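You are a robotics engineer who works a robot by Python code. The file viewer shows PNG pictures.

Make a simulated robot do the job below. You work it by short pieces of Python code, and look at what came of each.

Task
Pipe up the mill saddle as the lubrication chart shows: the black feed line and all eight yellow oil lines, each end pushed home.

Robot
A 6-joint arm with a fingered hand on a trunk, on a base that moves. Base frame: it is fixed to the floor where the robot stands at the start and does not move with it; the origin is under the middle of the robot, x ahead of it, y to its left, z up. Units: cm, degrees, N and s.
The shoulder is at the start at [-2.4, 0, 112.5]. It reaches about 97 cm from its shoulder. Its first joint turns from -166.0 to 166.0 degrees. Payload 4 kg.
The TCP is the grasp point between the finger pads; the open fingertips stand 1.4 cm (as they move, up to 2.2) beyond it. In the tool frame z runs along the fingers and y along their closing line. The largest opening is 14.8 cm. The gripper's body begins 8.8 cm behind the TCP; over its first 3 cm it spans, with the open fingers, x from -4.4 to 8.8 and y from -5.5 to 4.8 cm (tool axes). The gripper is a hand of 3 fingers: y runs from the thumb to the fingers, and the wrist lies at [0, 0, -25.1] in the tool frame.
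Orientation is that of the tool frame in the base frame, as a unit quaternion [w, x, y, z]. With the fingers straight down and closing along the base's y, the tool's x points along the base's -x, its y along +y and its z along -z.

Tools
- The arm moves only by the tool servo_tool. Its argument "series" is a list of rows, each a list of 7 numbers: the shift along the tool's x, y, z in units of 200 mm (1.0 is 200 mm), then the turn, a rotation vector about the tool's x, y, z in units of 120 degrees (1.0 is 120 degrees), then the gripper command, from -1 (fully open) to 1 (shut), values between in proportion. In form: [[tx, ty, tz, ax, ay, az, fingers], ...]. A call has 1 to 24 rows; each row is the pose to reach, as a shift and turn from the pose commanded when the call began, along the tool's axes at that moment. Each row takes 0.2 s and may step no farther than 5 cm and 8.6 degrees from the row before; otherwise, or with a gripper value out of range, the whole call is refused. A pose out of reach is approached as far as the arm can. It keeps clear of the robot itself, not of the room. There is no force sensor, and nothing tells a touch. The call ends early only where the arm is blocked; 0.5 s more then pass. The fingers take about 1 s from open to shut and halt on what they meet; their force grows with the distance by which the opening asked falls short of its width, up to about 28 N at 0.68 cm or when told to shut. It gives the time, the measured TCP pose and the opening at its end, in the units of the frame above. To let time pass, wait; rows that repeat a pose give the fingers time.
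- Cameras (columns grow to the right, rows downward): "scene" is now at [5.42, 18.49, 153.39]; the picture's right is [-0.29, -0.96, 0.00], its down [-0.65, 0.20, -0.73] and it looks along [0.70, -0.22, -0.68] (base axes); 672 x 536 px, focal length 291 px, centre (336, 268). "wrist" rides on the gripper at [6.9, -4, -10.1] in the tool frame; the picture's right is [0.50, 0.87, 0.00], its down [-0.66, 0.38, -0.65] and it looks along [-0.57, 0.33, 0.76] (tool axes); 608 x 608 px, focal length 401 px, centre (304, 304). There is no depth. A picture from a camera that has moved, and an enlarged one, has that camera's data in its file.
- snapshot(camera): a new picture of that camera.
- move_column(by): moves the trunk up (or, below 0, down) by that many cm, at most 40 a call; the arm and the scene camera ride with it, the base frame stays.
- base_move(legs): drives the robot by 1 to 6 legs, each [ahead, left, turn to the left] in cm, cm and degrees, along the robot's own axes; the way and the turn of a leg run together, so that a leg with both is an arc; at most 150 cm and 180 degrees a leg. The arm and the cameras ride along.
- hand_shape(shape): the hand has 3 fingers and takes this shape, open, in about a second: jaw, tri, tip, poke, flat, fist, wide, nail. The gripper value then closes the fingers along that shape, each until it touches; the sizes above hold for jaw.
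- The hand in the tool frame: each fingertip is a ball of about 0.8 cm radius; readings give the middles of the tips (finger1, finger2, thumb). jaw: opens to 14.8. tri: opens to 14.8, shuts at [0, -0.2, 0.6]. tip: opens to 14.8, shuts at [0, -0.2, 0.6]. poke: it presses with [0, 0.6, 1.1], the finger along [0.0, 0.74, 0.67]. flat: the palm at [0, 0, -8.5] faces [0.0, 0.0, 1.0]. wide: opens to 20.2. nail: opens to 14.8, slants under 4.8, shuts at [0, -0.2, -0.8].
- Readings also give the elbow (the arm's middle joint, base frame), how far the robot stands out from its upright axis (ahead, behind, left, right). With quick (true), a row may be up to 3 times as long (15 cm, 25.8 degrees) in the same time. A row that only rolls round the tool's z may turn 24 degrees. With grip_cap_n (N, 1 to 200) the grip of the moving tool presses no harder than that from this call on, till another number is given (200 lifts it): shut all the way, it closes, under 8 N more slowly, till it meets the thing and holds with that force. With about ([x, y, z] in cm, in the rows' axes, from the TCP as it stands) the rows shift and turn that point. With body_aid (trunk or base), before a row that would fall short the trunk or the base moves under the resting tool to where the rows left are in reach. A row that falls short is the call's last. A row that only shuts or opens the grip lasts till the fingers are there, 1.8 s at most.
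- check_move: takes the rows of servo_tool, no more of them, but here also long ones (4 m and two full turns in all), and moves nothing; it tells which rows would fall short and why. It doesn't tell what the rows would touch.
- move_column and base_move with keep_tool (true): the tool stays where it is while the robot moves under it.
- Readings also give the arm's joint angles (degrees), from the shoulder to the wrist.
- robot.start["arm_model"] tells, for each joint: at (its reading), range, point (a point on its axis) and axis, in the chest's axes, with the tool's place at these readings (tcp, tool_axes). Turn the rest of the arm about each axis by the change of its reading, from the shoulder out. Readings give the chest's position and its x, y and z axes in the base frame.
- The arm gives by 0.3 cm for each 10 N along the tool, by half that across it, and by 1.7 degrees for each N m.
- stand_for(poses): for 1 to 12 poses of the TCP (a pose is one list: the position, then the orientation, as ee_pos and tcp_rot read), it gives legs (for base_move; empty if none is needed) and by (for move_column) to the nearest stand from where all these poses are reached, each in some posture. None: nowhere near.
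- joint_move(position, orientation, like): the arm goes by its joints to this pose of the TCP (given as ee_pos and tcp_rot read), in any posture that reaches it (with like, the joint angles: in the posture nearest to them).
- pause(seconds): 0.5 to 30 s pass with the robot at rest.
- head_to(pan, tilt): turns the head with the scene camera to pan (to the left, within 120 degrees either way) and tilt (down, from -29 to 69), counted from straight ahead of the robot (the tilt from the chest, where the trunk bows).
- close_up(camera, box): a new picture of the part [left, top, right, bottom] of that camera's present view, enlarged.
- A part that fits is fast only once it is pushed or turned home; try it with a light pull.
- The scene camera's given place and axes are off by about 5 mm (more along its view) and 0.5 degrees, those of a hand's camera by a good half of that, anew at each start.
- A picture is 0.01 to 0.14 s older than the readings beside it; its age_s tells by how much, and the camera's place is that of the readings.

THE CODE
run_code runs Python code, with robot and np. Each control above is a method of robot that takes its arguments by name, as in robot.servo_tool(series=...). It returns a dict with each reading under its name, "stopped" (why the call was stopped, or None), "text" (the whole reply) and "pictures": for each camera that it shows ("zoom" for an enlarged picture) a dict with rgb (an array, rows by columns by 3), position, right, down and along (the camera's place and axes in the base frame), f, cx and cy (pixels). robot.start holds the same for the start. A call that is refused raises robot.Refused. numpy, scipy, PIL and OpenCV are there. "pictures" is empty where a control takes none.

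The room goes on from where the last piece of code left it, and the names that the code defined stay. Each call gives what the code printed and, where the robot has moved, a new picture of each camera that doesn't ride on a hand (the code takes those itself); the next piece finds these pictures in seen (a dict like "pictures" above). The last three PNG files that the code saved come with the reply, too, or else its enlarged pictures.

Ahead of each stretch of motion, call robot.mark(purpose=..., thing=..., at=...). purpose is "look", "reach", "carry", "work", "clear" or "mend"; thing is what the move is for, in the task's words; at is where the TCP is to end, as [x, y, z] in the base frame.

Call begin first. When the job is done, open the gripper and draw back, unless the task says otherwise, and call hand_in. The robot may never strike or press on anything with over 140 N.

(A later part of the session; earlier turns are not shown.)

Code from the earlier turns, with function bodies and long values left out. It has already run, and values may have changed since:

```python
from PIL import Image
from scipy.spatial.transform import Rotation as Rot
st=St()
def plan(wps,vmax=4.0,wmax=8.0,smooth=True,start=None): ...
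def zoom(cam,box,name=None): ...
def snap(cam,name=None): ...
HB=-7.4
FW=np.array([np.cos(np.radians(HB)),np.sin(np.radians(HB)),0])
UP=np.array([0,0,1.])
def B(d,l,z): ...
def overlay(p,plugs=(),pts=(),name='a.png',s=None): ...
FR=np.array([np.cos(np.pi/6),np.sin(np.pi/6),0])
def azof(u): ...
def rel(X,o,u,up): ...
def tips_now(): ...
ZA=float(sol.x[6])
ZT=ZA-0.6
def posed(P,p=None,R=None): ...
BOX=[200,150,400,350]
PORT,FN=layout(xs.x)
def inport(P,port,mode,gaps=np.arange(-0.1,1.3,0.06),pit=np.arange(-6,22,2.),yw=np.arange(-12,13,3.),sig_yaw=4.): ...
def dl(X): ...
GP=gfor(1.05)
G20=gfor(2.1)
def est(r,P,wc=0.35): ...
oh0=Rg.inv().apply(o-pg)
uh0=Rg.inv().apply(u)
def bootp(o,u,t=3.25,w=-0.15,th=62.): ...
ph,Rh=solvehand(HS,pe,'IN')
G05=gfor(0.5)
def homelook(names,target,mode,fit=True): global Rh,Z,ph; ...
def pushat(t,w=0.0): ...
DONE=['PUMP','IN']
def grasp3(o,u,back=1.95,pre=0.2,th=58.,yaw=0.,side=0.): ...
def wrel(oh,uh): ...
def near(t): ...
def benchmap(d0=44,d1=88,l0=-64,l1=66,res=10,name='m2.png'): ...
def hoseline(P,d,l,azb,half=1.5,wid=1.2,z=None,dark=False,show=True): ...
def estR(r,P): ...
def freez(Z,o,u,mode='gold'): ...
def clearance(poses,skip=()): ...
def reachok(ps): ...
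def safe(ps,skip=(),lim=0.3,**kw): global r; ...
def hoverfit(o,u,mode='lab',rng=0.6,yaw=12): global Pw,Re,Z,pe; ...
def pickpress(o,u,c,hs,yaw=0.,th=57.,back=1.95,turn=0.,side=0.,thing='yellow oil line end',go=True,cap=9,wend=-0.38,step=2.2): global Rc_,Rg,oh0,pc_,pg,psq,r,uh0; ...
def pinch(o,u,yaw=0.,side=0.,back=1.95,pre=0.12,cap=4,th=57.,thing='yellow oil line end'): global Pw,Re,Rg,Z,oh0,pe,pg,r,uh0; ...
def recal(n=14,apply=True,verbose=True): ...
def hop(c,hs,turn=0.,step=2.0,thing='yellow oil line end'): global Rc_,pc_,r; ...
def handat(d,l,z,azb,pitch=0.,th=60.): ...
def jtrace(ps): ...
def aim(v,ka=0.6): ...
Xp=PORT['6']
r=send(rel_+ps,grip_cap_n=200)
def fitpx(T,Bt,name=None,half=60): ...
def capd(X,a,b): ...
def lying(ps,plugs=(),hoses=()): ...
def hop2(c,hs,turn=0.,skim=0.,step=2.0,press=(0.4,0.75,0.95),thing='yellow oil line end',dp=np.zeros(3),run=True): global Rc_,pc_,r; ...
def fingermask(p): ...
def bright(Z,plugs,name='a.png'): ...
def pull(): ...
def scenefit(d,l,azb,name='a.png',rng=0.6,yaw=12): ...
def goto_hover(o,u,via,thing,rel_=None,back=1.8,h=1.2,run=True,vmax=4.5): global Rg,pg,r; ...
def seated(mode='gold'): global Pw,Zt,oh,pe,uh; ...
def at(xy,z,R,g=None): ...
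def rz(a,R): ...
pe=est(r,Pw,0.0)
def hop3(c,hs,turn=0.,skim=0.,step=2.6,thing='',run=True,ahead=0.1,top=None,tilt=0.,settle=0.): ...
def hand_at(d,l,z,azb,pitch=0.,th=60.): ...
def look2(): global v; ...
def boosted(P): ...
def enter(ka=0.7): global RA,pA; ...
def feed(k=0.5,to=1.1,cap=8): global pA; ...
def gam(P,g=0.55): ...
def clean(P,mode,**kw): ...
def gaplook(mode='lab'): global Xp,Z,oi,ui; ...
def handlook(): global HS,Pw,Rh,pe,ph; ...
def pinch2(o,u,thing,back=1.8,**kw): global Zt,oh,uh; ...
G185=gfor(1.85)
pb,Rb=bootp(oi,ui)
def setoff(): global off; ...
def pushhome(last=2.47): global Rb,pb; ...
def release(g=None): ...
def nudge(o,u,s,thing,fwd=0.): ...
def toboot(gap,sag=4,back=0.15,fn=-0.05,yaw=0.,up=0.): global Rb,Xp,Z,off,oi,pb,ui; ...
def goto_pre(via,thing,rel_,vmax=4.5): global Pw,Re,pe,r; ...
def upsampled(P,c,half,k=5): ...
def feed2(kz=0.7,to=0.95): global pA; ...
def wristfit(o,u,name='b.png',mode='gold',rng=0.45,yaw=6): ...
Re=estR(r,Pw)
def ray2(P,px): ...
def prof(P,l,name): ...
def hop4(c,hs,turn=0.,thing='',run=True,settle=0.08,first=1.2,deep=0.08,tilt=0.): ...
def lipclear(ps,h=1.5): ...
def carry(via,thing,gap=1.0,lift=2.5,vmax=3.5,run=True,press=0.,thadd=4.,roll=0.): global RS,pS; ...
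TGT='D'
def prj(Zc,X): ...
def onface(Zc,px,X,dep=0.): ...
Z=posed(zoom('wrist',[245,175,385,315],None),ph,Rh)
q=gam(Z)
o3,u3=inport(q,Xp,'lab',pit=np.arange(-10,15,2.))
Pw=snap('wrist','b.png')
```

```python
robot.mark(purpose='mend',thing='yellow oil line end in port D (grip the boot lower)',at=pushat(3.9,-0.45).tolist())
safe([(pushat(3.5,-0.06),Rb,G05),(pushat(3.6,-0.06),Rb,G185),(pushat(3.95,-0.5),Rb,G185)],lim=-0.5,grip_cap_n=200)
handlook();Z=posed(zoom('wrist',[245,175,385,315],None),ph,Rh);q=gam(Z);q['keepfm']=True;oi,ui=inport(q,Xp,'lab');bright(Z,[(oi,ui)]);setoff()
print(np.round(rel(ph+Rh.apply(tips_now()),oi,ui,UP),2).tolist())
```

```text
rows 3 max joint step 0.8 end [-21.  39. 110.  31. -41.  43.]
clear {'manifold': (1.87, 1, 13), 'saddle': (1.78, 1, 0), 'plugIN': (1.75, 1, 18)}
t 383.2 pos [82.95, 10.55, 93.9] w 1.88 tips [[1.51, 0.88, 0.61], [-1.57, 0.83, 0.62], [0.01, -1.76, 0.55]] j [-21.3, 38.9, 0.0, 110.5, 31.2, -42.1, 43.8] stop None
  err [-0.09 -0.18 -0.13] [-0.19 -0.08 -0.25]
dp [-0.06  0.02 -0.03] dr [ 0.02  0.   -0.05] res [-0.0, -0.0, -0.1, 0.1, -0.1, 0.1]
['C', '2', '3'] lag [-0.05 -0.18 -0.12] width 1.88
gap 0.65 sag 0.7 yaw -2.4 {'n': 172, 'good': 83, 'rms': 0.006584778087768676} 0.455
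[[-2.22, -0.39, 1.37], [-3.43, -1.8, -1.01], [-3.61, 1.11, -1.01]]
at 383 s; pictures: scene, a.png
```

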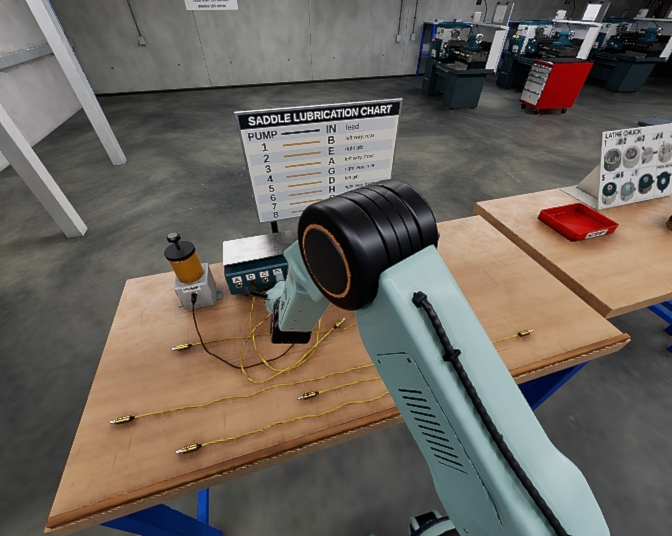

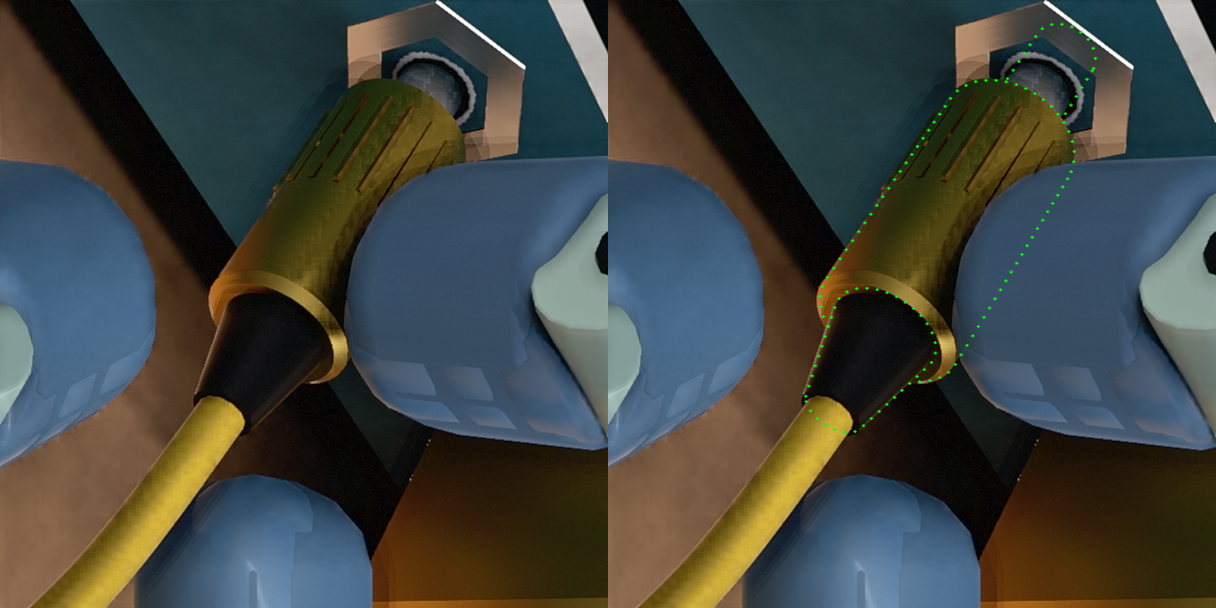

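```python
def pushhome(last=2.47,w=-0.35,t0=3.3):
    global pb,Rb
    pb,Rb=bootp(oi,ui,t=t0,w=w);g=(Xp-oi)@ui;gopen=st.g
    robot.mark(purpose='work',thing='yellow oil line end in port '+TGT+' (push home)',at=pushat(last,w).tolist())
    ts=[t for t in (4.25,3.9,3.55,3.2,2.85) if t<g+t0-0.1 and t>last+0.1]+[last]
    rows=[(pb,Rb,G05),(pb,Rb,G05)]+[(pushat(t,w),Rb,G05) for t in ts]
    if np.linalg.norm(pb-st.p)>0.25: rows=[(pb,Rb,gopen)]+rows
    safe(rows,grip_cap_n=6,lim=-0.5);homelook(near(TGT),TGT,'gold');bright(Z,[(Xp,FN)])
def pull(w=-0.3):
    robot.mark(purpose='work',thing='yellow oil line end in port '+TGT+' (light pull)',at=pushat(3.65,w).tolist())
    safe([(pushat(t,w),Rb,G05) for t in (3.05,3.4,3.65)],lim=-0.5)
    homelook(near(TGT),TGT,'gold');bright(Z,[(Xp,FN)])
pushhome(last=2.55,w=-0.38)
```

```text
rows 7 max joint step 0.8 end [-21.  40. 107.  32. -40.  42.]
clear {'manifold': (1.66, 6, 15), 'saddle': (0.98, 6, 0), 'plugIN': (1.48, 6, 19), 'table': (2.98, 6, 0)}
t 386.1 pos [83.6, 10.86, 94.02] w 0.46 tips [[0.84, 0.51, 0.54], [-1.02, 0.42, 0.53], [0.03, -0.88, 0.6]] j [-21.2, 39.2, 0.0, 108.7, 32.1, -40.4, 42.4] stop None
  err [-0.9   0.21 -0.21] [-0.09  0.43  0.11]
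dp [-0.08 -0.02 -0.05] dr [-0.08  0.03  0.03] res [-0.1, 0.0, 0.3, 0.0]
['C', '2'] lag [-0.98  0.02 -0.13] tips [[-2.74, 0.1, 0.82], [-3.64, -0.73, -0.58], [-3.45, 0.91, -0.48]]
at 386 s; pictures: scene, a.png
```

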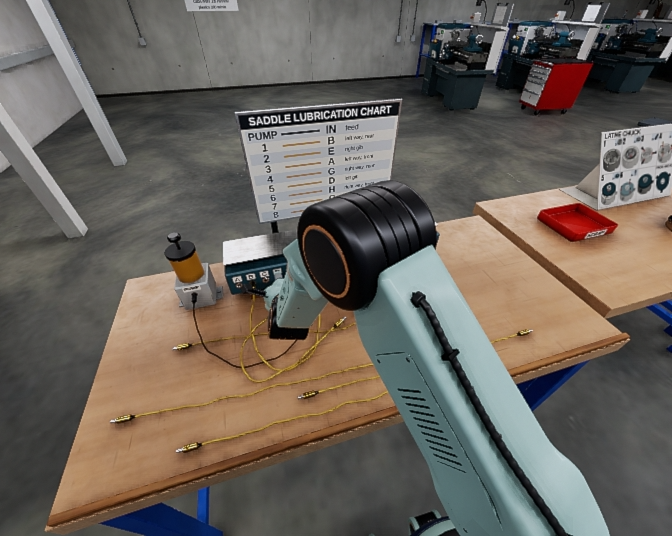

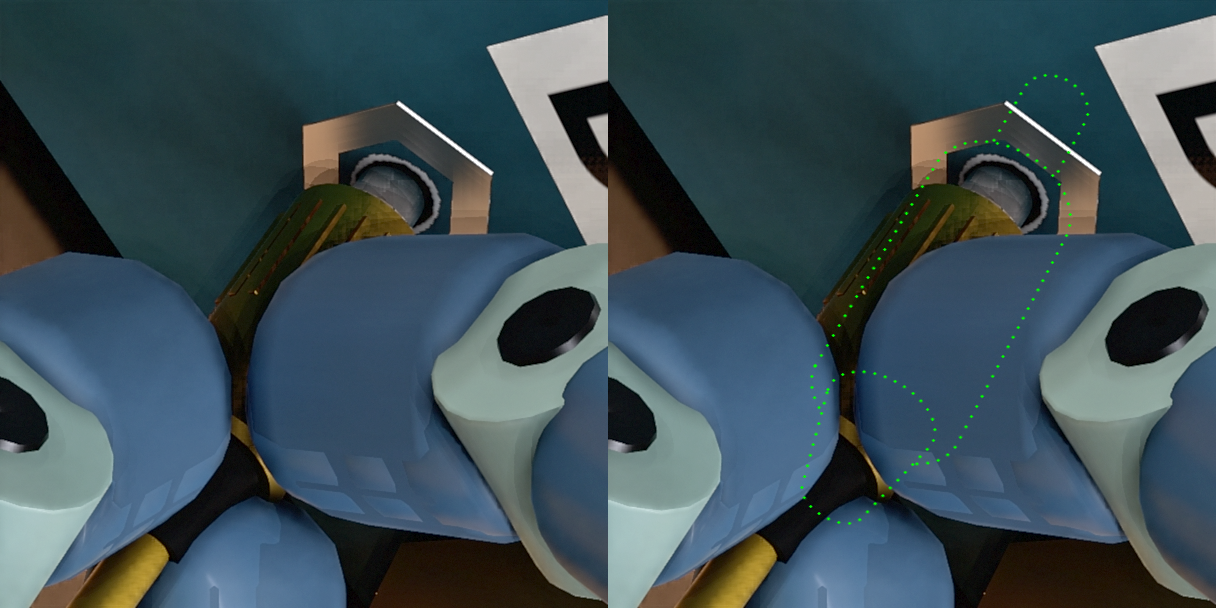

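```python
robot.mark(purpose='work',thing='yellow oil line end in port D (level it and push home)',at=pushat(2.6,0.08).tolist())
safe([(pushat(3.1,-0.3),Rb,G05),(pushat(3.15,-0.08),Rb,G05),(pushat(3.1,0.08),Rb,G05),(pushat(2.85,0.08),Rb,G05),(pushat(2.6,0.08),Rb,G05)],grip_cap_n=6,lim=-0.5);homelook(near(TGT),TGT,'gold');bright(Z,[(Xp,FN)])
```

```text
rows 5 max joint step 0.5 end [-21.  39. 107.  32. -39.  42.]
clear {'manifold': (1.69, 4, 15), 'saddle': (1.03, 4, 0), 'plugIN': (1.59, 4, 19)}
t 387.6 pos [84.07, 10.71, 94.78] w 0.41 tips [[0.84, 0.51, 0.54], [-1.08, 0.46, 0.6], [0.0, -0.96, 0.6]] j [-21.1, 38.7, 0.0, 108.3, 32.6, -39.7, 41.8] stop None
  err [-0.38  0.06  0.09] [-0.02  0.21 -0.19]
dp [-0.17  0.06 -0.1 ] dr [-0.07  0.05 -0.03] res [-0.1, -0.0, 0.1, 0.2, 0.1, 0.2]
['C', '2', '3'] lag [-0.56  0.04 -0.03] tips [[-2.31, 0.11, 1.42], [-3.21, -0.81, -0.18], [-3.02, 0.93, 0.02]]
at 388 s; pictures: scene, a.png
```

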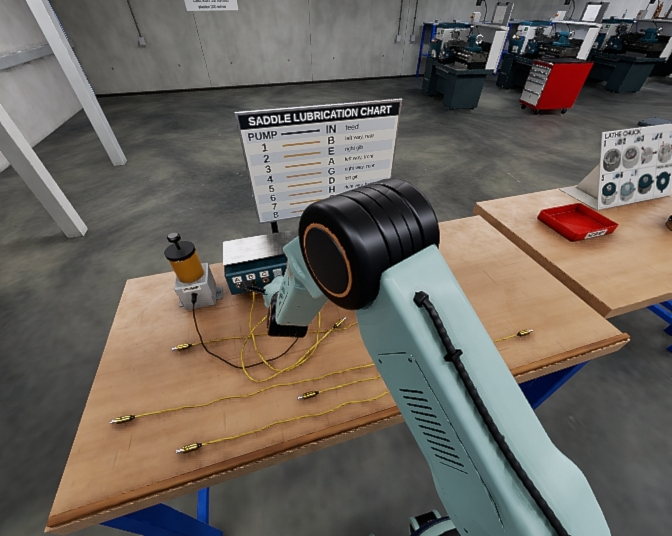

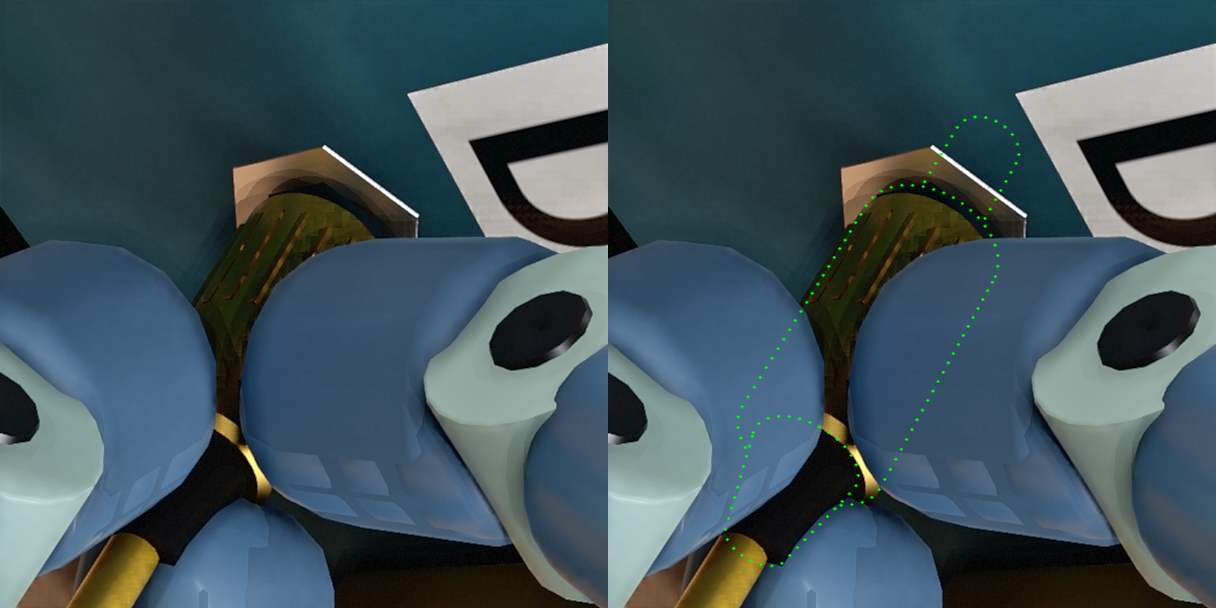

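```python
safe([(pushat(2.3,0.05),Rb,G05)],grip_cap_n=6,lim=-0.5);homelook(near(TGT),TGT,'gold');bright(Z,[(Xp,FN)])
```

```text
rows 1 max joint step 1.2 end [-21.  39. 107.  32. -39.  42.]
clear {'manifold': (1.51, 0, 15), 'saddle': (0.73, 0, 0), 'table': (2.73, 0, 0), 'plugIN': (1.46, 0, 19)}
t 388.1 pos [84.1, 10.79, 94.55] w 0.41 tips [[0.84, 0.51, 0.54], [-1.08, 0.46, 0.6], [0.0, -0.96, 0.6]] j [-21.0, 39.0, 0.0, 108.0, 32.4, -39.6, 41.9] stop None
  err [-0.65  0.18 -0.11] [ 0.02  0.24 -0.04]
dp [-0.05 -0.02 -0.01] dr [-0.05  0.02  0.01] res [-0.0, 0.0, 0.1, 0.0, 0.1, 0.0]
['C', '2', '3'] lag [-0.66 -0.01 -0.09] tips [[-2.12, 0.1, 1.36], [-3.01, -0.82, -0.24], [-2.83, 0.91, -0.04]]
at 388 s; pictures: scene, a.png
```

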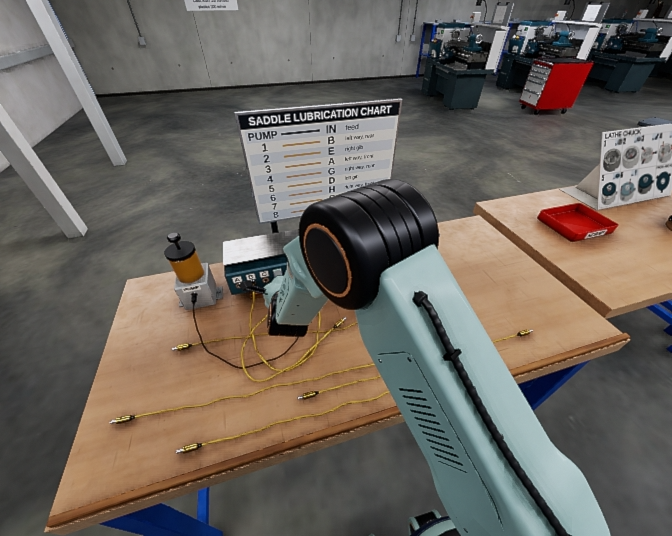

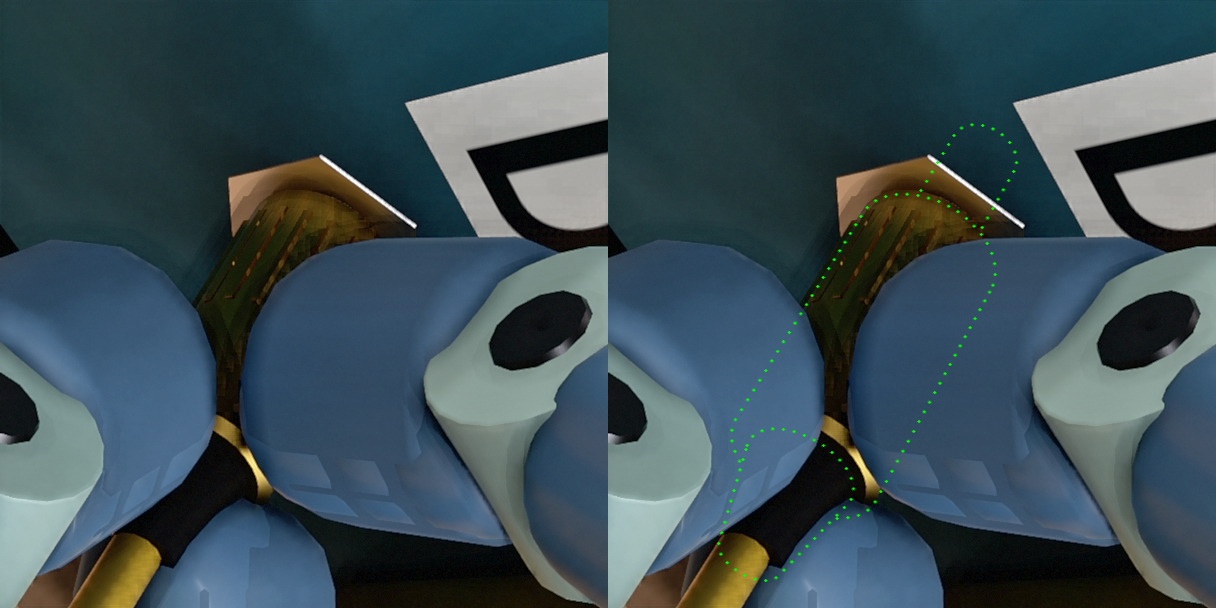

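```python
pull(w=0.0)
```

```text
rows 3 max joint step 0.7 end [-21.  38. 110.  32. -41.  43.]
clear {'manifold': (1.95, 0, 14), 'saddle': (1.48, 0, 0), 'plugIN': (1.81, 0, 19)}
t 388.9 pos [83.63, 10.56, 94.47] w 0.33 tips [[0.84, 0.51, 0.54], [-0.89, 0.5, 0.6], [0.0, -0.96, 0.6]] j [-21.2, 38.6, 0.0, 109.6, 31.8, -41.1, 42.8] stop None
  err [ 0.22 -0.22 -0.14] [ 0.08 -0.16 -0.21]
dp [-0.06  0.03  0.01] dr [ 0.   -0.   -0.07] res [-0.0, -0.0, -0.0, 0.2, -0.0, 0.2]
['C', '2', '3'] lag [ 0.18 -0.18 -0.11] tips [[-2.68, -0.15, 1.24], [-3.37, -1.04, -0.16], [-3.3, 0.78, -0.16]]
at 389 s; pictures: scene, a.png
```

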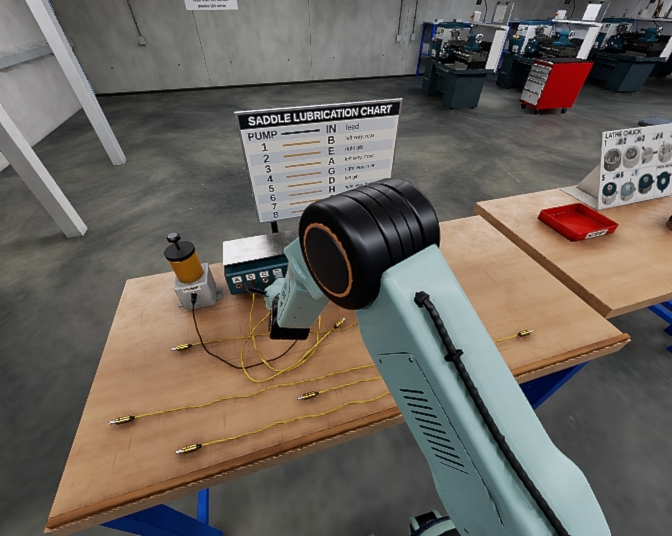

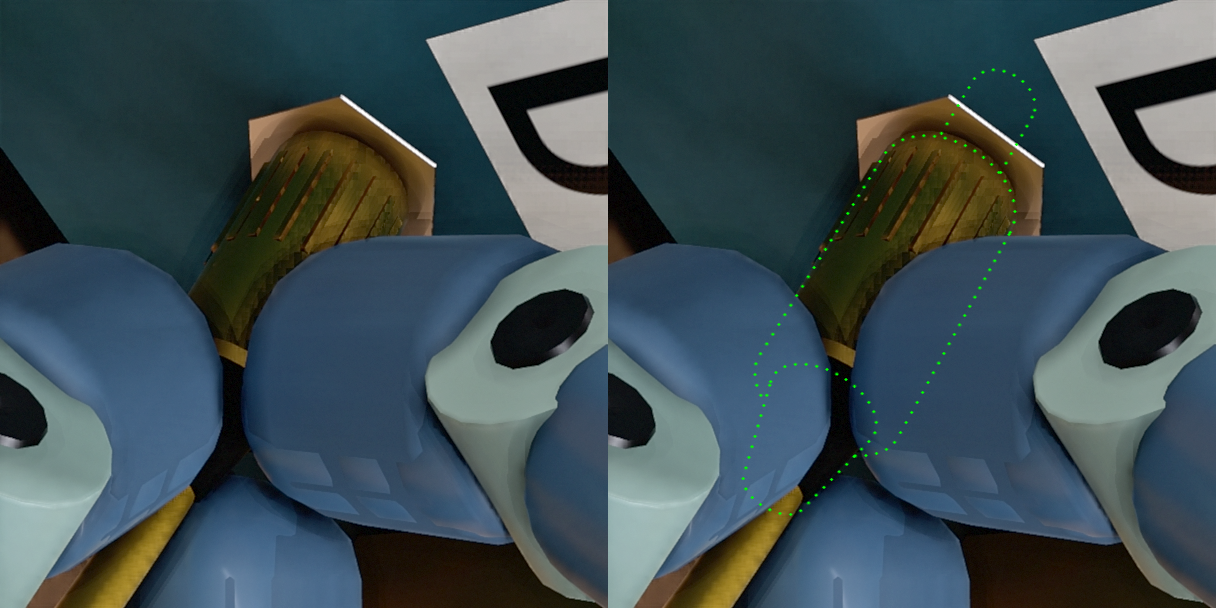

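```python
DONE.append('D')
benchmap(44,88,-30,55,res=14)
```

```text
at 389 s; pictures: m2.png
```

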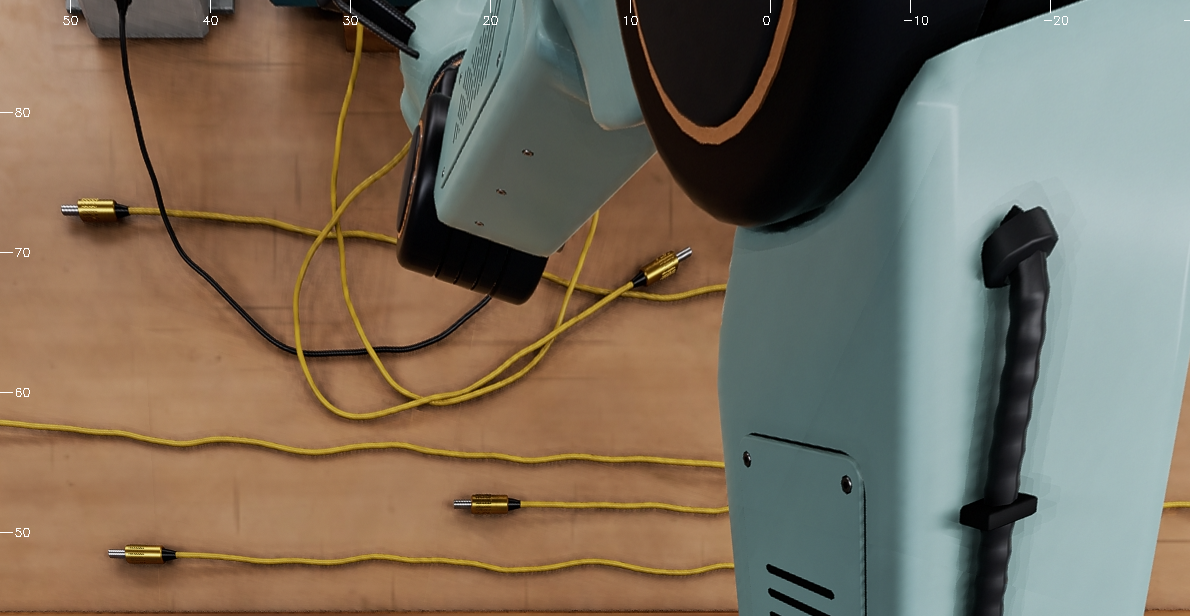

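```python
o,u,Zs=scenefit(69.6,6.7,-57)
al=goto_hover(o,u,[handat(74,16,98,-22)],'x',release(),back=1.5,h=1.4,run=False)
```

```text
good [70, 68, 62, 47, 36, 29, 29, 27, 23] score 0.629
[69.24  6.92 88.64] az bench -60.3
[[-21.0, 39.0, 110.0, 32.0, -41.0, 43.0], [-22.0, 34.0, 113.0, 34.0, -40.0, 41.0], [-27.0, 29.0, 118.0, 63.0, -48.0, 31.0], [-29.0, 33.0, 114.0, 88.0, -57.0, 29.0], [-28.0, 40.0, 107.0, 103.0, -63.0, 31.0]] 12.0
rows 13 max joint step 12.0 end [-27.  42. 107. 102. -63.  32.]
clear {'manifold': (2.76, 0, 12), 'plugD': (2.19, 0, 12)}
at 389 s; pictures: a.png
```

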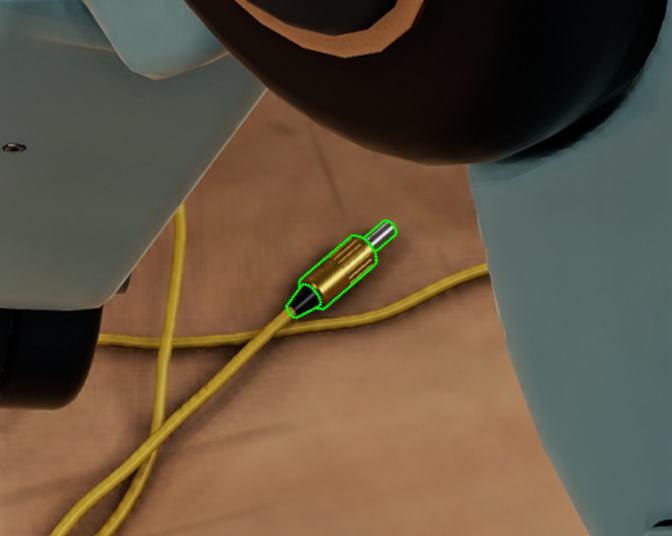

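```python
goto_hover(o,u,[handat(74,16,98,-22)],'yellow oil line 5–D, end for port 5',release(),back=1.6,h=1.4)
o,u=hoverfit(o,u)
```

```text
[[-21.0, 39.0, 110.0, 32.0, -41.0, 43.0], [-22.0, 34.0, 113.0, 34.0, -40.0, 41.0], [-27.0, 29.0, 118.0, 63.0, -48.0, 31.0], [-30.0, 33.0, 114.0, 88.0, -58.0, 29.0], [-28.0, 40.0, 107.0, 103.0, -63.0, 31.0]] 12.0
rows 13 max joint step 12.0 end [-27.  42. 107. 102. -63.  32.]
clear {'manifold': (2.76, 0, 12), 'plugD': (2.19, 0, 12)}
t 392.4 pos [69.0, -0.61, 90.94] w 2.01 tips [[1.66, 0.78, 0.67], [-1.53, 0.86, 0.62], [-0.1, -1.79, 0.62]] j [-27.3, 42.0, 0.0, 106.9, 101.3, -62.6, 32.3] stop None
  err [ 0.08 -0.1  -0.09] [-0.03 -0.27 -0.01]
est-cmd [ 0.04 -0.07 -0.09]
good [93, 89, 52, 49, 49, 39, 39, 29, 28] score 0.319
[69.14  7.03 88.64] -67.7 moved [[-0.14 -0.03 -0.  ]]
free z [69.15  7.06 88.67] pitch -1.5 98
at 392 s; pictures: scene, a.png
```

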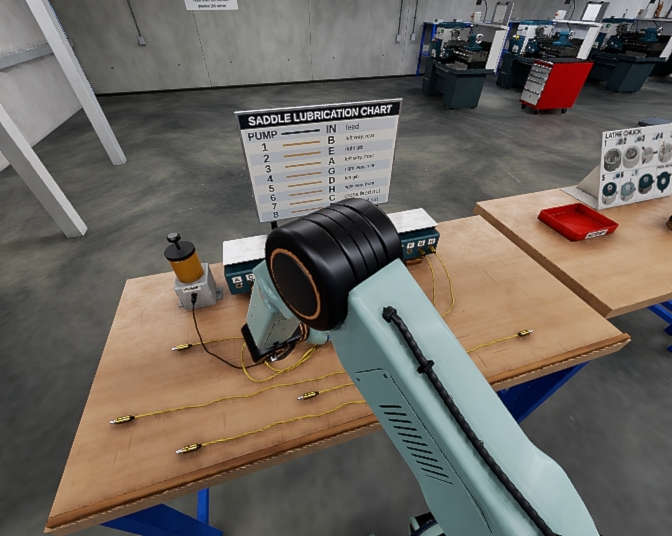

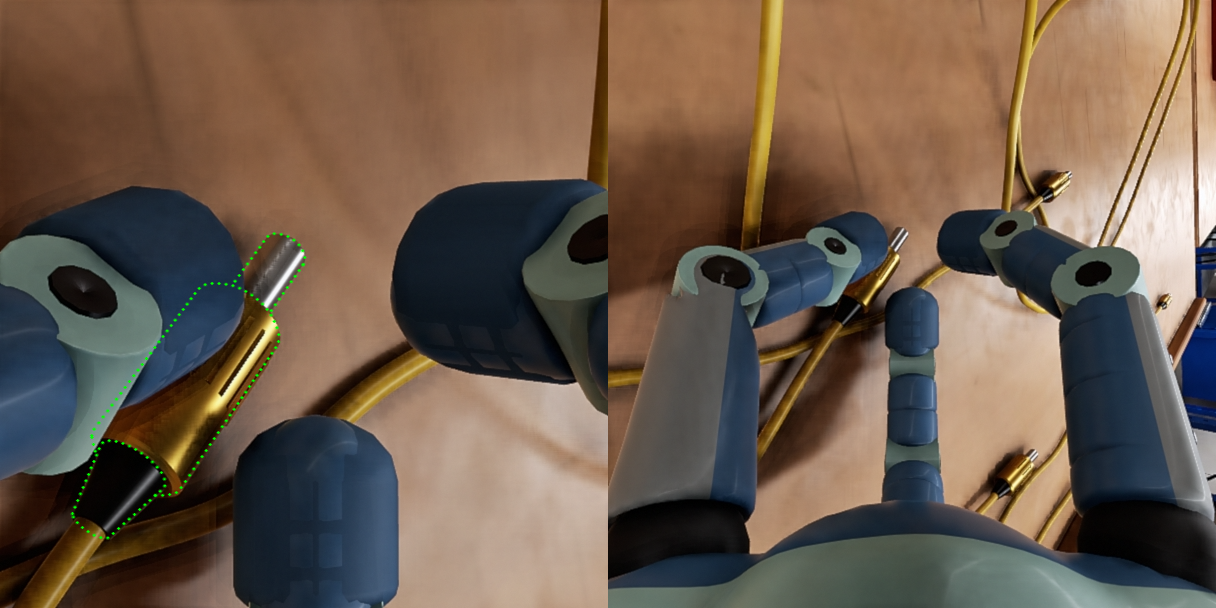

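```python
def onz(Zc,px,z):
    ray=np.array(Zc['along'])+np.array(Zc['right'])*(px[0]-Zc['cx'])/Zc['f']+np.array(Zc['down'])*(px[1]-Zc['cy'])/Zc['f']
    return np.array(Zc['position'])+ray*(z-Zc['position'][2])/ray[2]
u[2]=0;u/=np.linalg.norm(u);o[2]=ZA
Hh=np.array([onz(Z,p,ZT+0.23) for p in [(420,360),(380,382),(340,410),(230,505),(180,525),(130,545)]])
print(rel(Hh,o,u,UP).round(2).tolist())
for bk in(1.2,1.5,1.75):
    pg,Rg=grasp3(o,u,back=bk,pre=0.12,th=57)
    print(bk,rel(pg+Rg.apply(tips_now()),o,u,UP).round(2).tolist())
    lying([(pg,Rg,G20)],[],[[dl(h)[:2] for h in Hh]])
Pq=posed(Pw,pe,Re)
print('L3R',dl(onz(Pq,(1020-608,468),ZA)),dl(onz(Pq,(1033-608,455),ZA)),'L8R',dl(onz(Pq,(1058-608,184),ZA)))
```

```text
[[2.57, -3.34, -0.37], [1.65, -2.89, -0.37], [0.74, -2.54, -0.37], [-1.66, -1.84, -0.37], [-2.41, -1.36, -0.37], [-3.1, -0.91, -0.37]]
1.2 [[0.24, 0.01, 2.16], [-1.17, -1.58, -0.04], [-1.18, 1.56, -0.14]]
lying {'hose0': (-0.6, 0, 13)}
1.5 [[-0.06, 0.01, 2.16], [-1.47, -1.58, -0.04], [-1.48, 1.56, -0.14]]
lying {'hose0': (-0.63, 0, 12)}
1.75 [[-0.31, 0.01, 2.16], [-1.72, -1.58, -0.04], [-1.73, 1.56, -0.14]]
lying {'hose0': (-0.71, 0, 12)}
L3R [54.13  0.27 88.64] [53.89 -1.41 88.64] L8R [69.67 -9.44 88.64]
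at 392 s; pictures: scene
```

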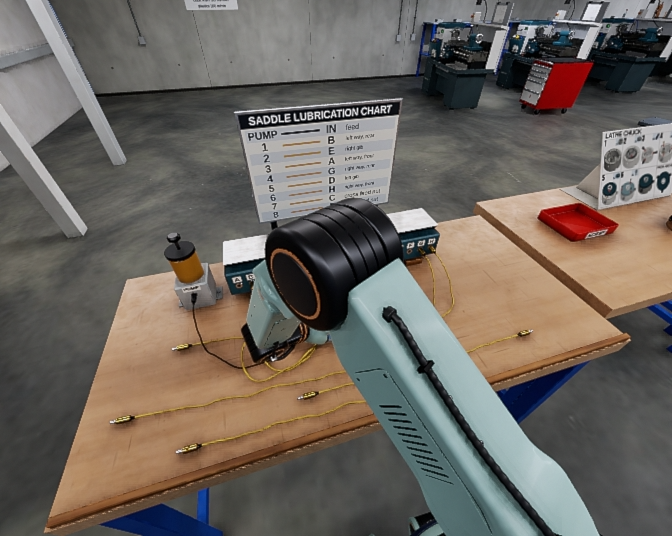

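```python
d_=(pe-st.p)*0.7;lf=np.cross(UP,u)
pg,Rg=grasp3(o,u,back=1.6,pre=0.12,th=57);pg=pg-d_
robot.mark(purpose='reach',thing='yellow oil line 5–D, end for port 5',at=(pg+lf*0.85).tolist())
safe([(pg+UP*0.65+lf*0.05,Rg,G20),(pg+UP*0.45+lf*0.5,Rg,G20),(pg+UP*0.2+lf*0.85,Rg,G20)],grip_cap_n=200)
o,u=hoverfit(o+lf*0.65,u);print(rel(pe+st.R.apply(tips_now()),o,u,UP).round(2).tolist())
```

```text
rows 3 max joint step 1.2 end [-28.  44. 104. 103. -63.  31.]
clear {}
t 393.5 pos [69.55, -0.04, 90.02] w 2.01 tips [[1.66, 0.78, 0.67], [-1.4, 1.01, 0.56], [-0.1, -1.79, 0.62]] j [-27.7, 44.1, 0.0, 103.9, 102.8, -63.3, 31.6] stop None
  err [-0.09 -0.04  0.13] [-0.05 -0.11 -0.02]
est-cmd [-0.02  0.01  0.07]
good [90, 72, 61, 55, 52, 37, 36, 35, 33] score 0.436
[69.82  7.3  88.64] -65.1 moved [[ 0.11  0.06 -0.  ]]
free z [69.82  7.37 88.7 ] pitch -2.3 93
[[-0.37, 0.12, 2.46], [-1.72, -1.44, 0.21], [-1.67, 1.69, 0.11]]
at 394 s; pictures: scene, a.png
```

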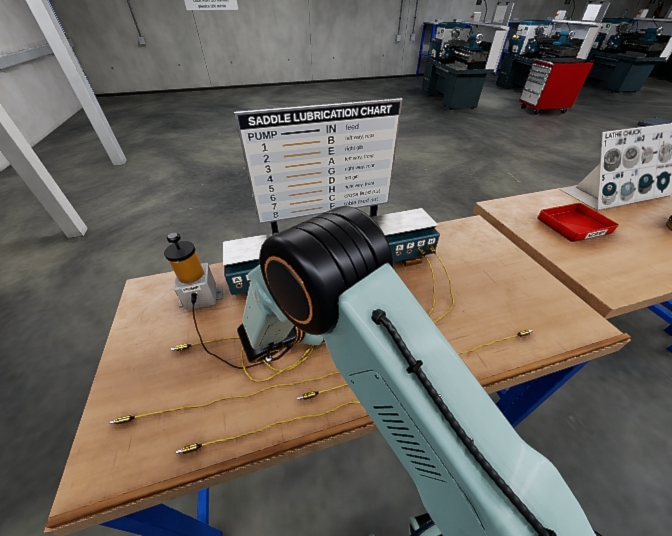

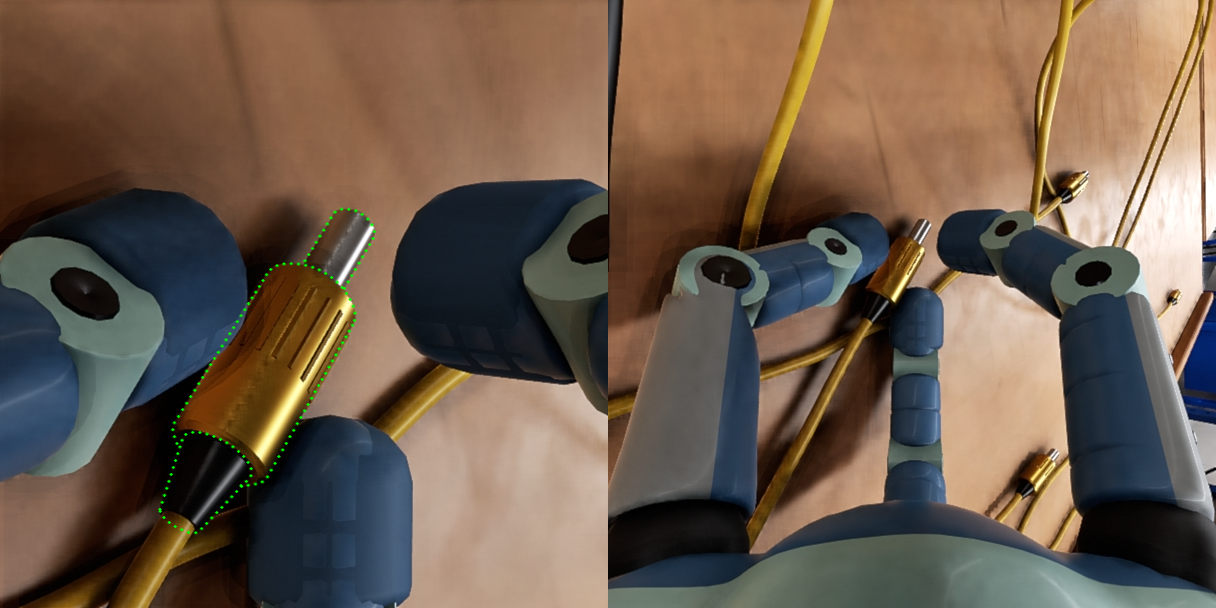

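```python
u[2]=0;u/=np.linalg.norm(u);o[2]=ZA;oP,uP=o.copy(),u.copy()
res=wristfit(B(54.3,-0.6,ZA),rz(-93,Rot.identity()).apply(FW));oR,uR=res[0],res[1];print(dl(oR),azof(uR)-HB)
```

```text
good [84, 63, 61, 61, 46, 42, 39, 37, 31] score 0.307
[54.28 -0.26 88.64] -95.4
[54.28 -0.26 88.64] -95.44499198686242
at 394 s; pictures: b.png
```

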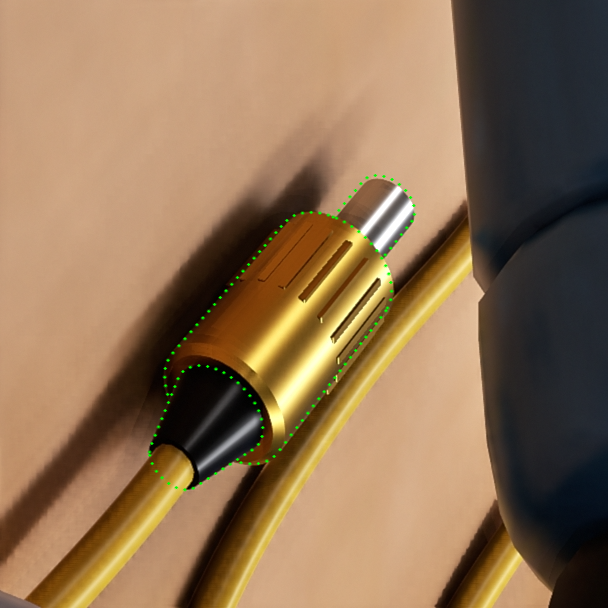

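```python
def pinch(o,u,yaw=0.,side=0.,back=1.95,pre=0.12,cap=4,th=57.,thing='yellow oil line end'):
    global r,pg,Rg,oh0,uh0,Z,pe,Re,Pw
    d=(pe-st.p)*0.7;gopen=st.g
    pg,Rg=grasp3(o,u,back=back,pre=pre,yaw=yaw,side=side,th=th);pg=pg-d
    robot.mark(purpose='reach',thing=thing,at=pg.tolist())
    safe(([(pg+UP*0.4,Rg,gopen)] if st.p[2]>pg[2]+0.5 else [])+[(pg,Rg,gopen),(pg,Rg,GP),(pg,Rg,GP),(pg,Rg,GP)],grip_cap_n=cap)
    Z0=zoom('wrist',BOX,None);pe=est(r,Z0,0.0);Re=estR(r,Z0);Z=posed(Z0,pe,Re);t=tips_now()
    print('lag',(pe-st.p).round(2),'tips',np.round(rel(pe+st.R.apply(t),o,u,UP),2).tolist(),'half',round(np.linalg.norm(t[1]-t[2])/2,2),'R1',round(t[0]@FR,2),'swivel',round(t[1]@[0.5,0.866,0],2))
    oh0=Re.inv().apply(o-pe);uh0=Re.inv().apply(u);a=overlay(Z,[(o,u)],name=None);Pw=snap('wrist');Image.fromarray(np.hstack([a,np.asarray(Pw['rgb']).astype(np.uint8)])).save('a.png')
TH='yellow oil line 5–D, end for port 5'
pinch2(oP,uP,TH,back=1.75)
```

```text
rows 4 max joint step 2.3 end [-28.  44. 106. 100. -62.  33.]
clear {}
t 394.9 pos [69.55, 0.22, 89.76] w 1.39 tips [[0.7, 0.46, 0.32], [-0.94, 0.84, 0.41], [-0.04, -1.24, 0.46]] j [-27.9, 43.9, 0.0, 105.7, 100.3, -62.4, 33.2] stop None
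  err [0.07 0.24 0.18] [-0.04 -0.18  0.12]
lag [-0.    0.22  0.21] tips [[-1.31, 0.03, 1.66], [-1.73, -1.2, 0.56], [-1.91, 1.16, 0.26]] half 1.19 R1 0.83 swivel 0.36
s0 0.11 th,yaw,back,w,s [58.96 -3.55  1.98  0.1   0.11] {'good': 91, 'spigot': 36, 'of': 101} [91, 84, 78, 63, 56, 24]
tips rel plug [[-1.35, 0.06, 1.52], [-1.81, -1.18, 0.45], [-1.83, 1.17, 0.05]]
width 1.39
at 395 s; pictures: scene, a.png
```

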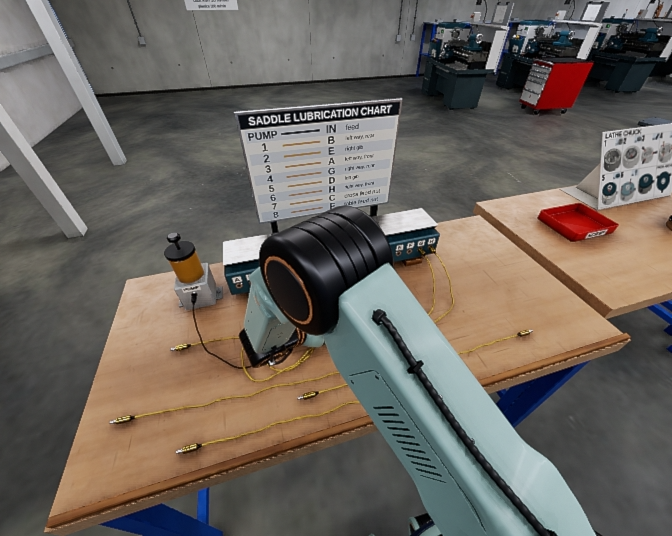

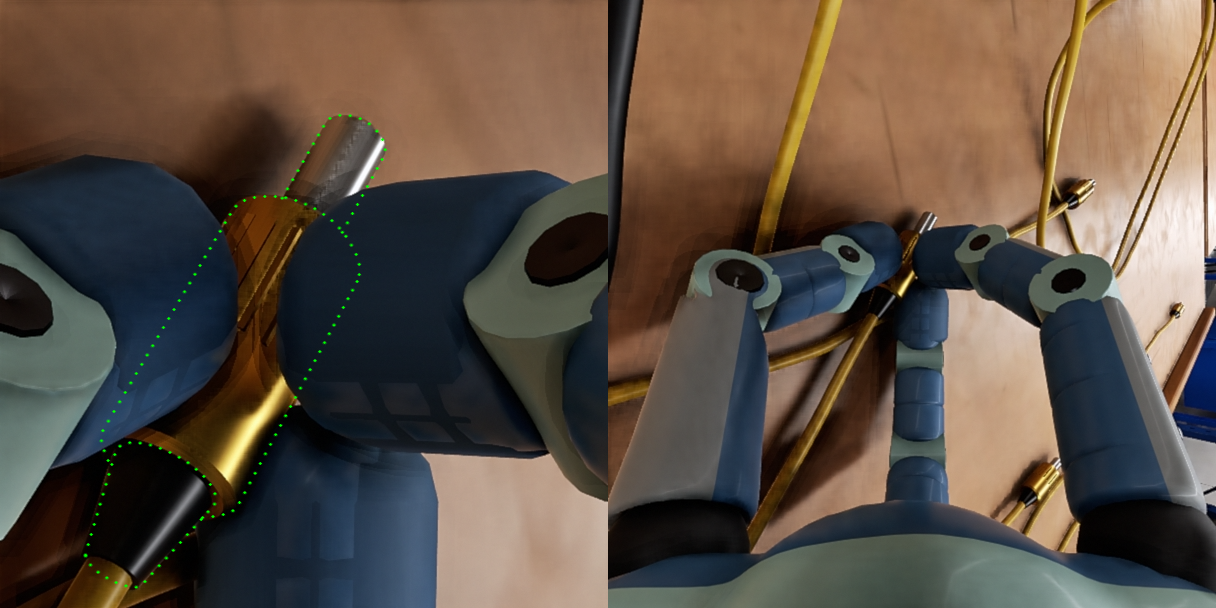

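```python
hop4(oR-uR*1.3,1.2,turn=-20,thing=TH)
```

```text
[[0.0, 0.56], [0.0, 1.29], [1.2, 2.09], [5.4, 2.6], [9.82, 2.6], [14.24, 2.6], [16.45, 2.6], [16.45, 2.05], [16.45, 1.6], [16.45, 1.27]]
rows 10 max joint step 5.0 end [-26.  37. 124. 111. -64.  48.]
clear {}
t 397.3 pos [54.22, -5.94, 90.2] w 1.09 tips [[1.11, 0.57, 0.67], [-1.06, 0.71, 0.61], [-0.01, -1.38, 0.58]] j [-26.1, 37.2, 0.0, 123.9, 111.3, -64.2, 48.0] stop None
  err [ 0.04 -0.06 -0.  ] [-0.17  0.12 -0.1 ]
lag [ 0.06 -0.08  0.04]
s0 0.04 th,yaw,back,w,s [60.48  0.18  1.79  0.38  0.03] {'good': 43, 'spigot': 11, 'of': 56} [43, 41, 37, 36, 30, 18]
tips rel plug [[-0.7, 0.09, 2.02], [-1.57, -1.16, 0.36], [-1.64, 1.15, 0.36]]
width 1.09
at 397 s; pictures: scene, a.png
```

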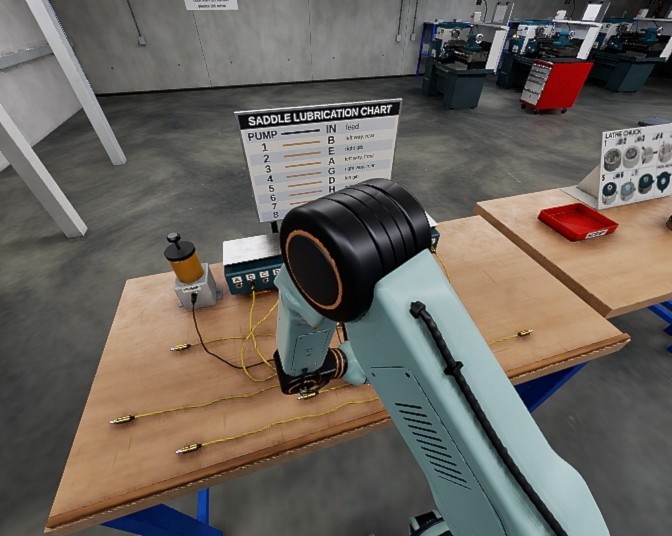

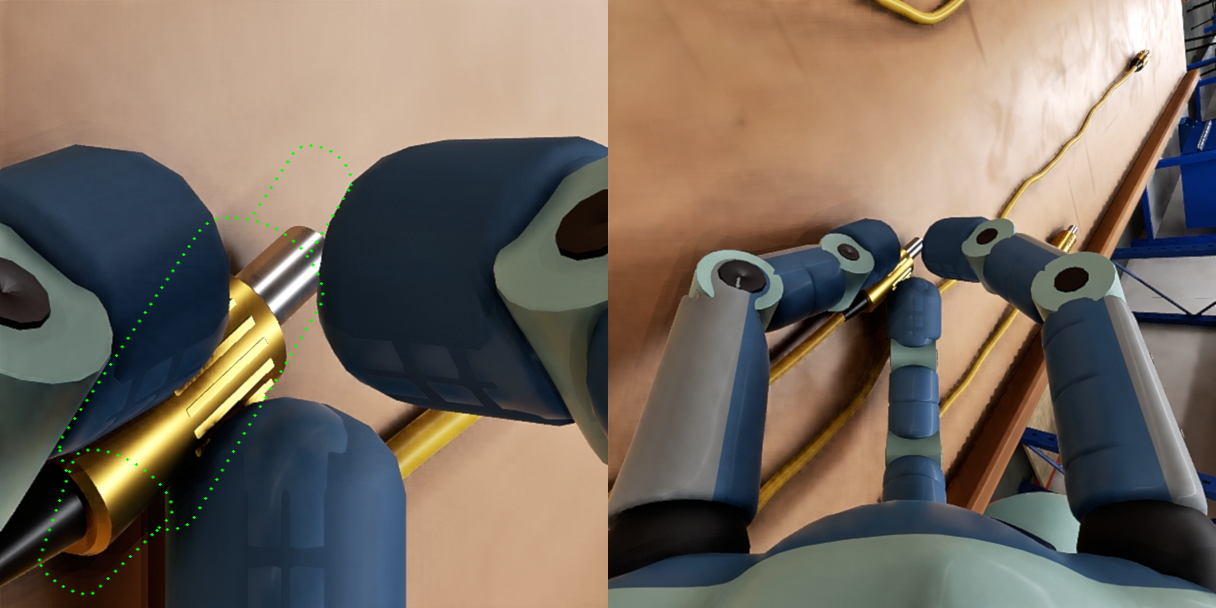

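```python
benchmap(44,88,-25,45,res=16)
```

```text
at 397 s; pictures: m2.png
```

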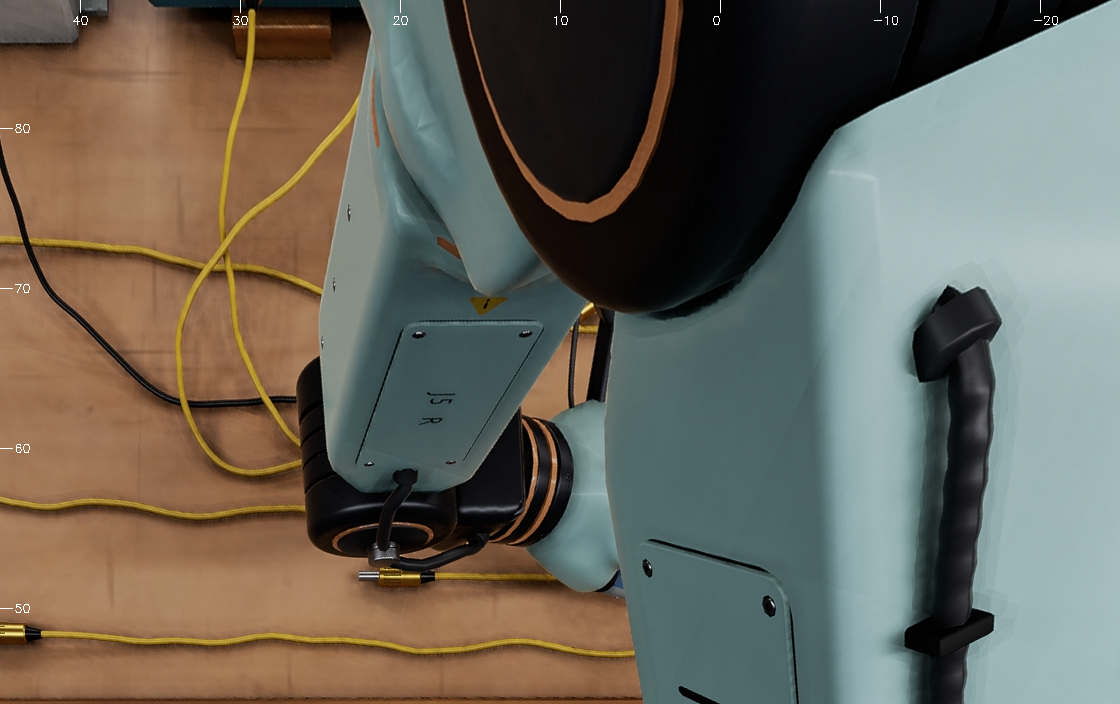

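```python
p0=st.p.copy()
rl=[(p0+UP*1.2,st.R,G20)]
pg,Rg=grasp3(oP,uP,back=1.7,th=57,pre=0.12)
ps=rl+plan([(pg+UP*3.0-uP*0.3-FW*1.5,Rg,G20),(pg+UP*1.7,Rg,G20)],start=rl[-1],vmax=4.5)
robot.mark(purpose='mend',thing=TH,at=pg.tolist());safe(ps,grip_cap_n=200)
o,u=hoverfit(oP,uP,rng=1.0,yaw=20)
```

```text
rows 7 max joint step 3.8 end [-28.  42. 106. 101. -62.  31.]
clear {}
t 399.2 pos [69.38, 0.03, 91.31] w 2.1 tips [[1.54, 0.91, 0.61], [-1.61, 0.93, 0.63], [0.0, -1.86, 0.68]] j [-27.9, 41.8, 0.0, 105.9, 101.9, -62.9, 30.7] stop None
  err [-0.11  0.09 -0.02] [-0.2   0.09 -0.33]
est-cmd [-0.03  0.08  0.02]
good [70, 70, 57, 57, 47, 36, 31, 30, 28] score 0.366
[69.67  7.1  88.64] -62.2 moved [[ 0.15 -0.26  0.  ]]
free z [69.68  7.18 88.73] pitch -2.5 87
at 399 s; pictures: scene, a.png
```

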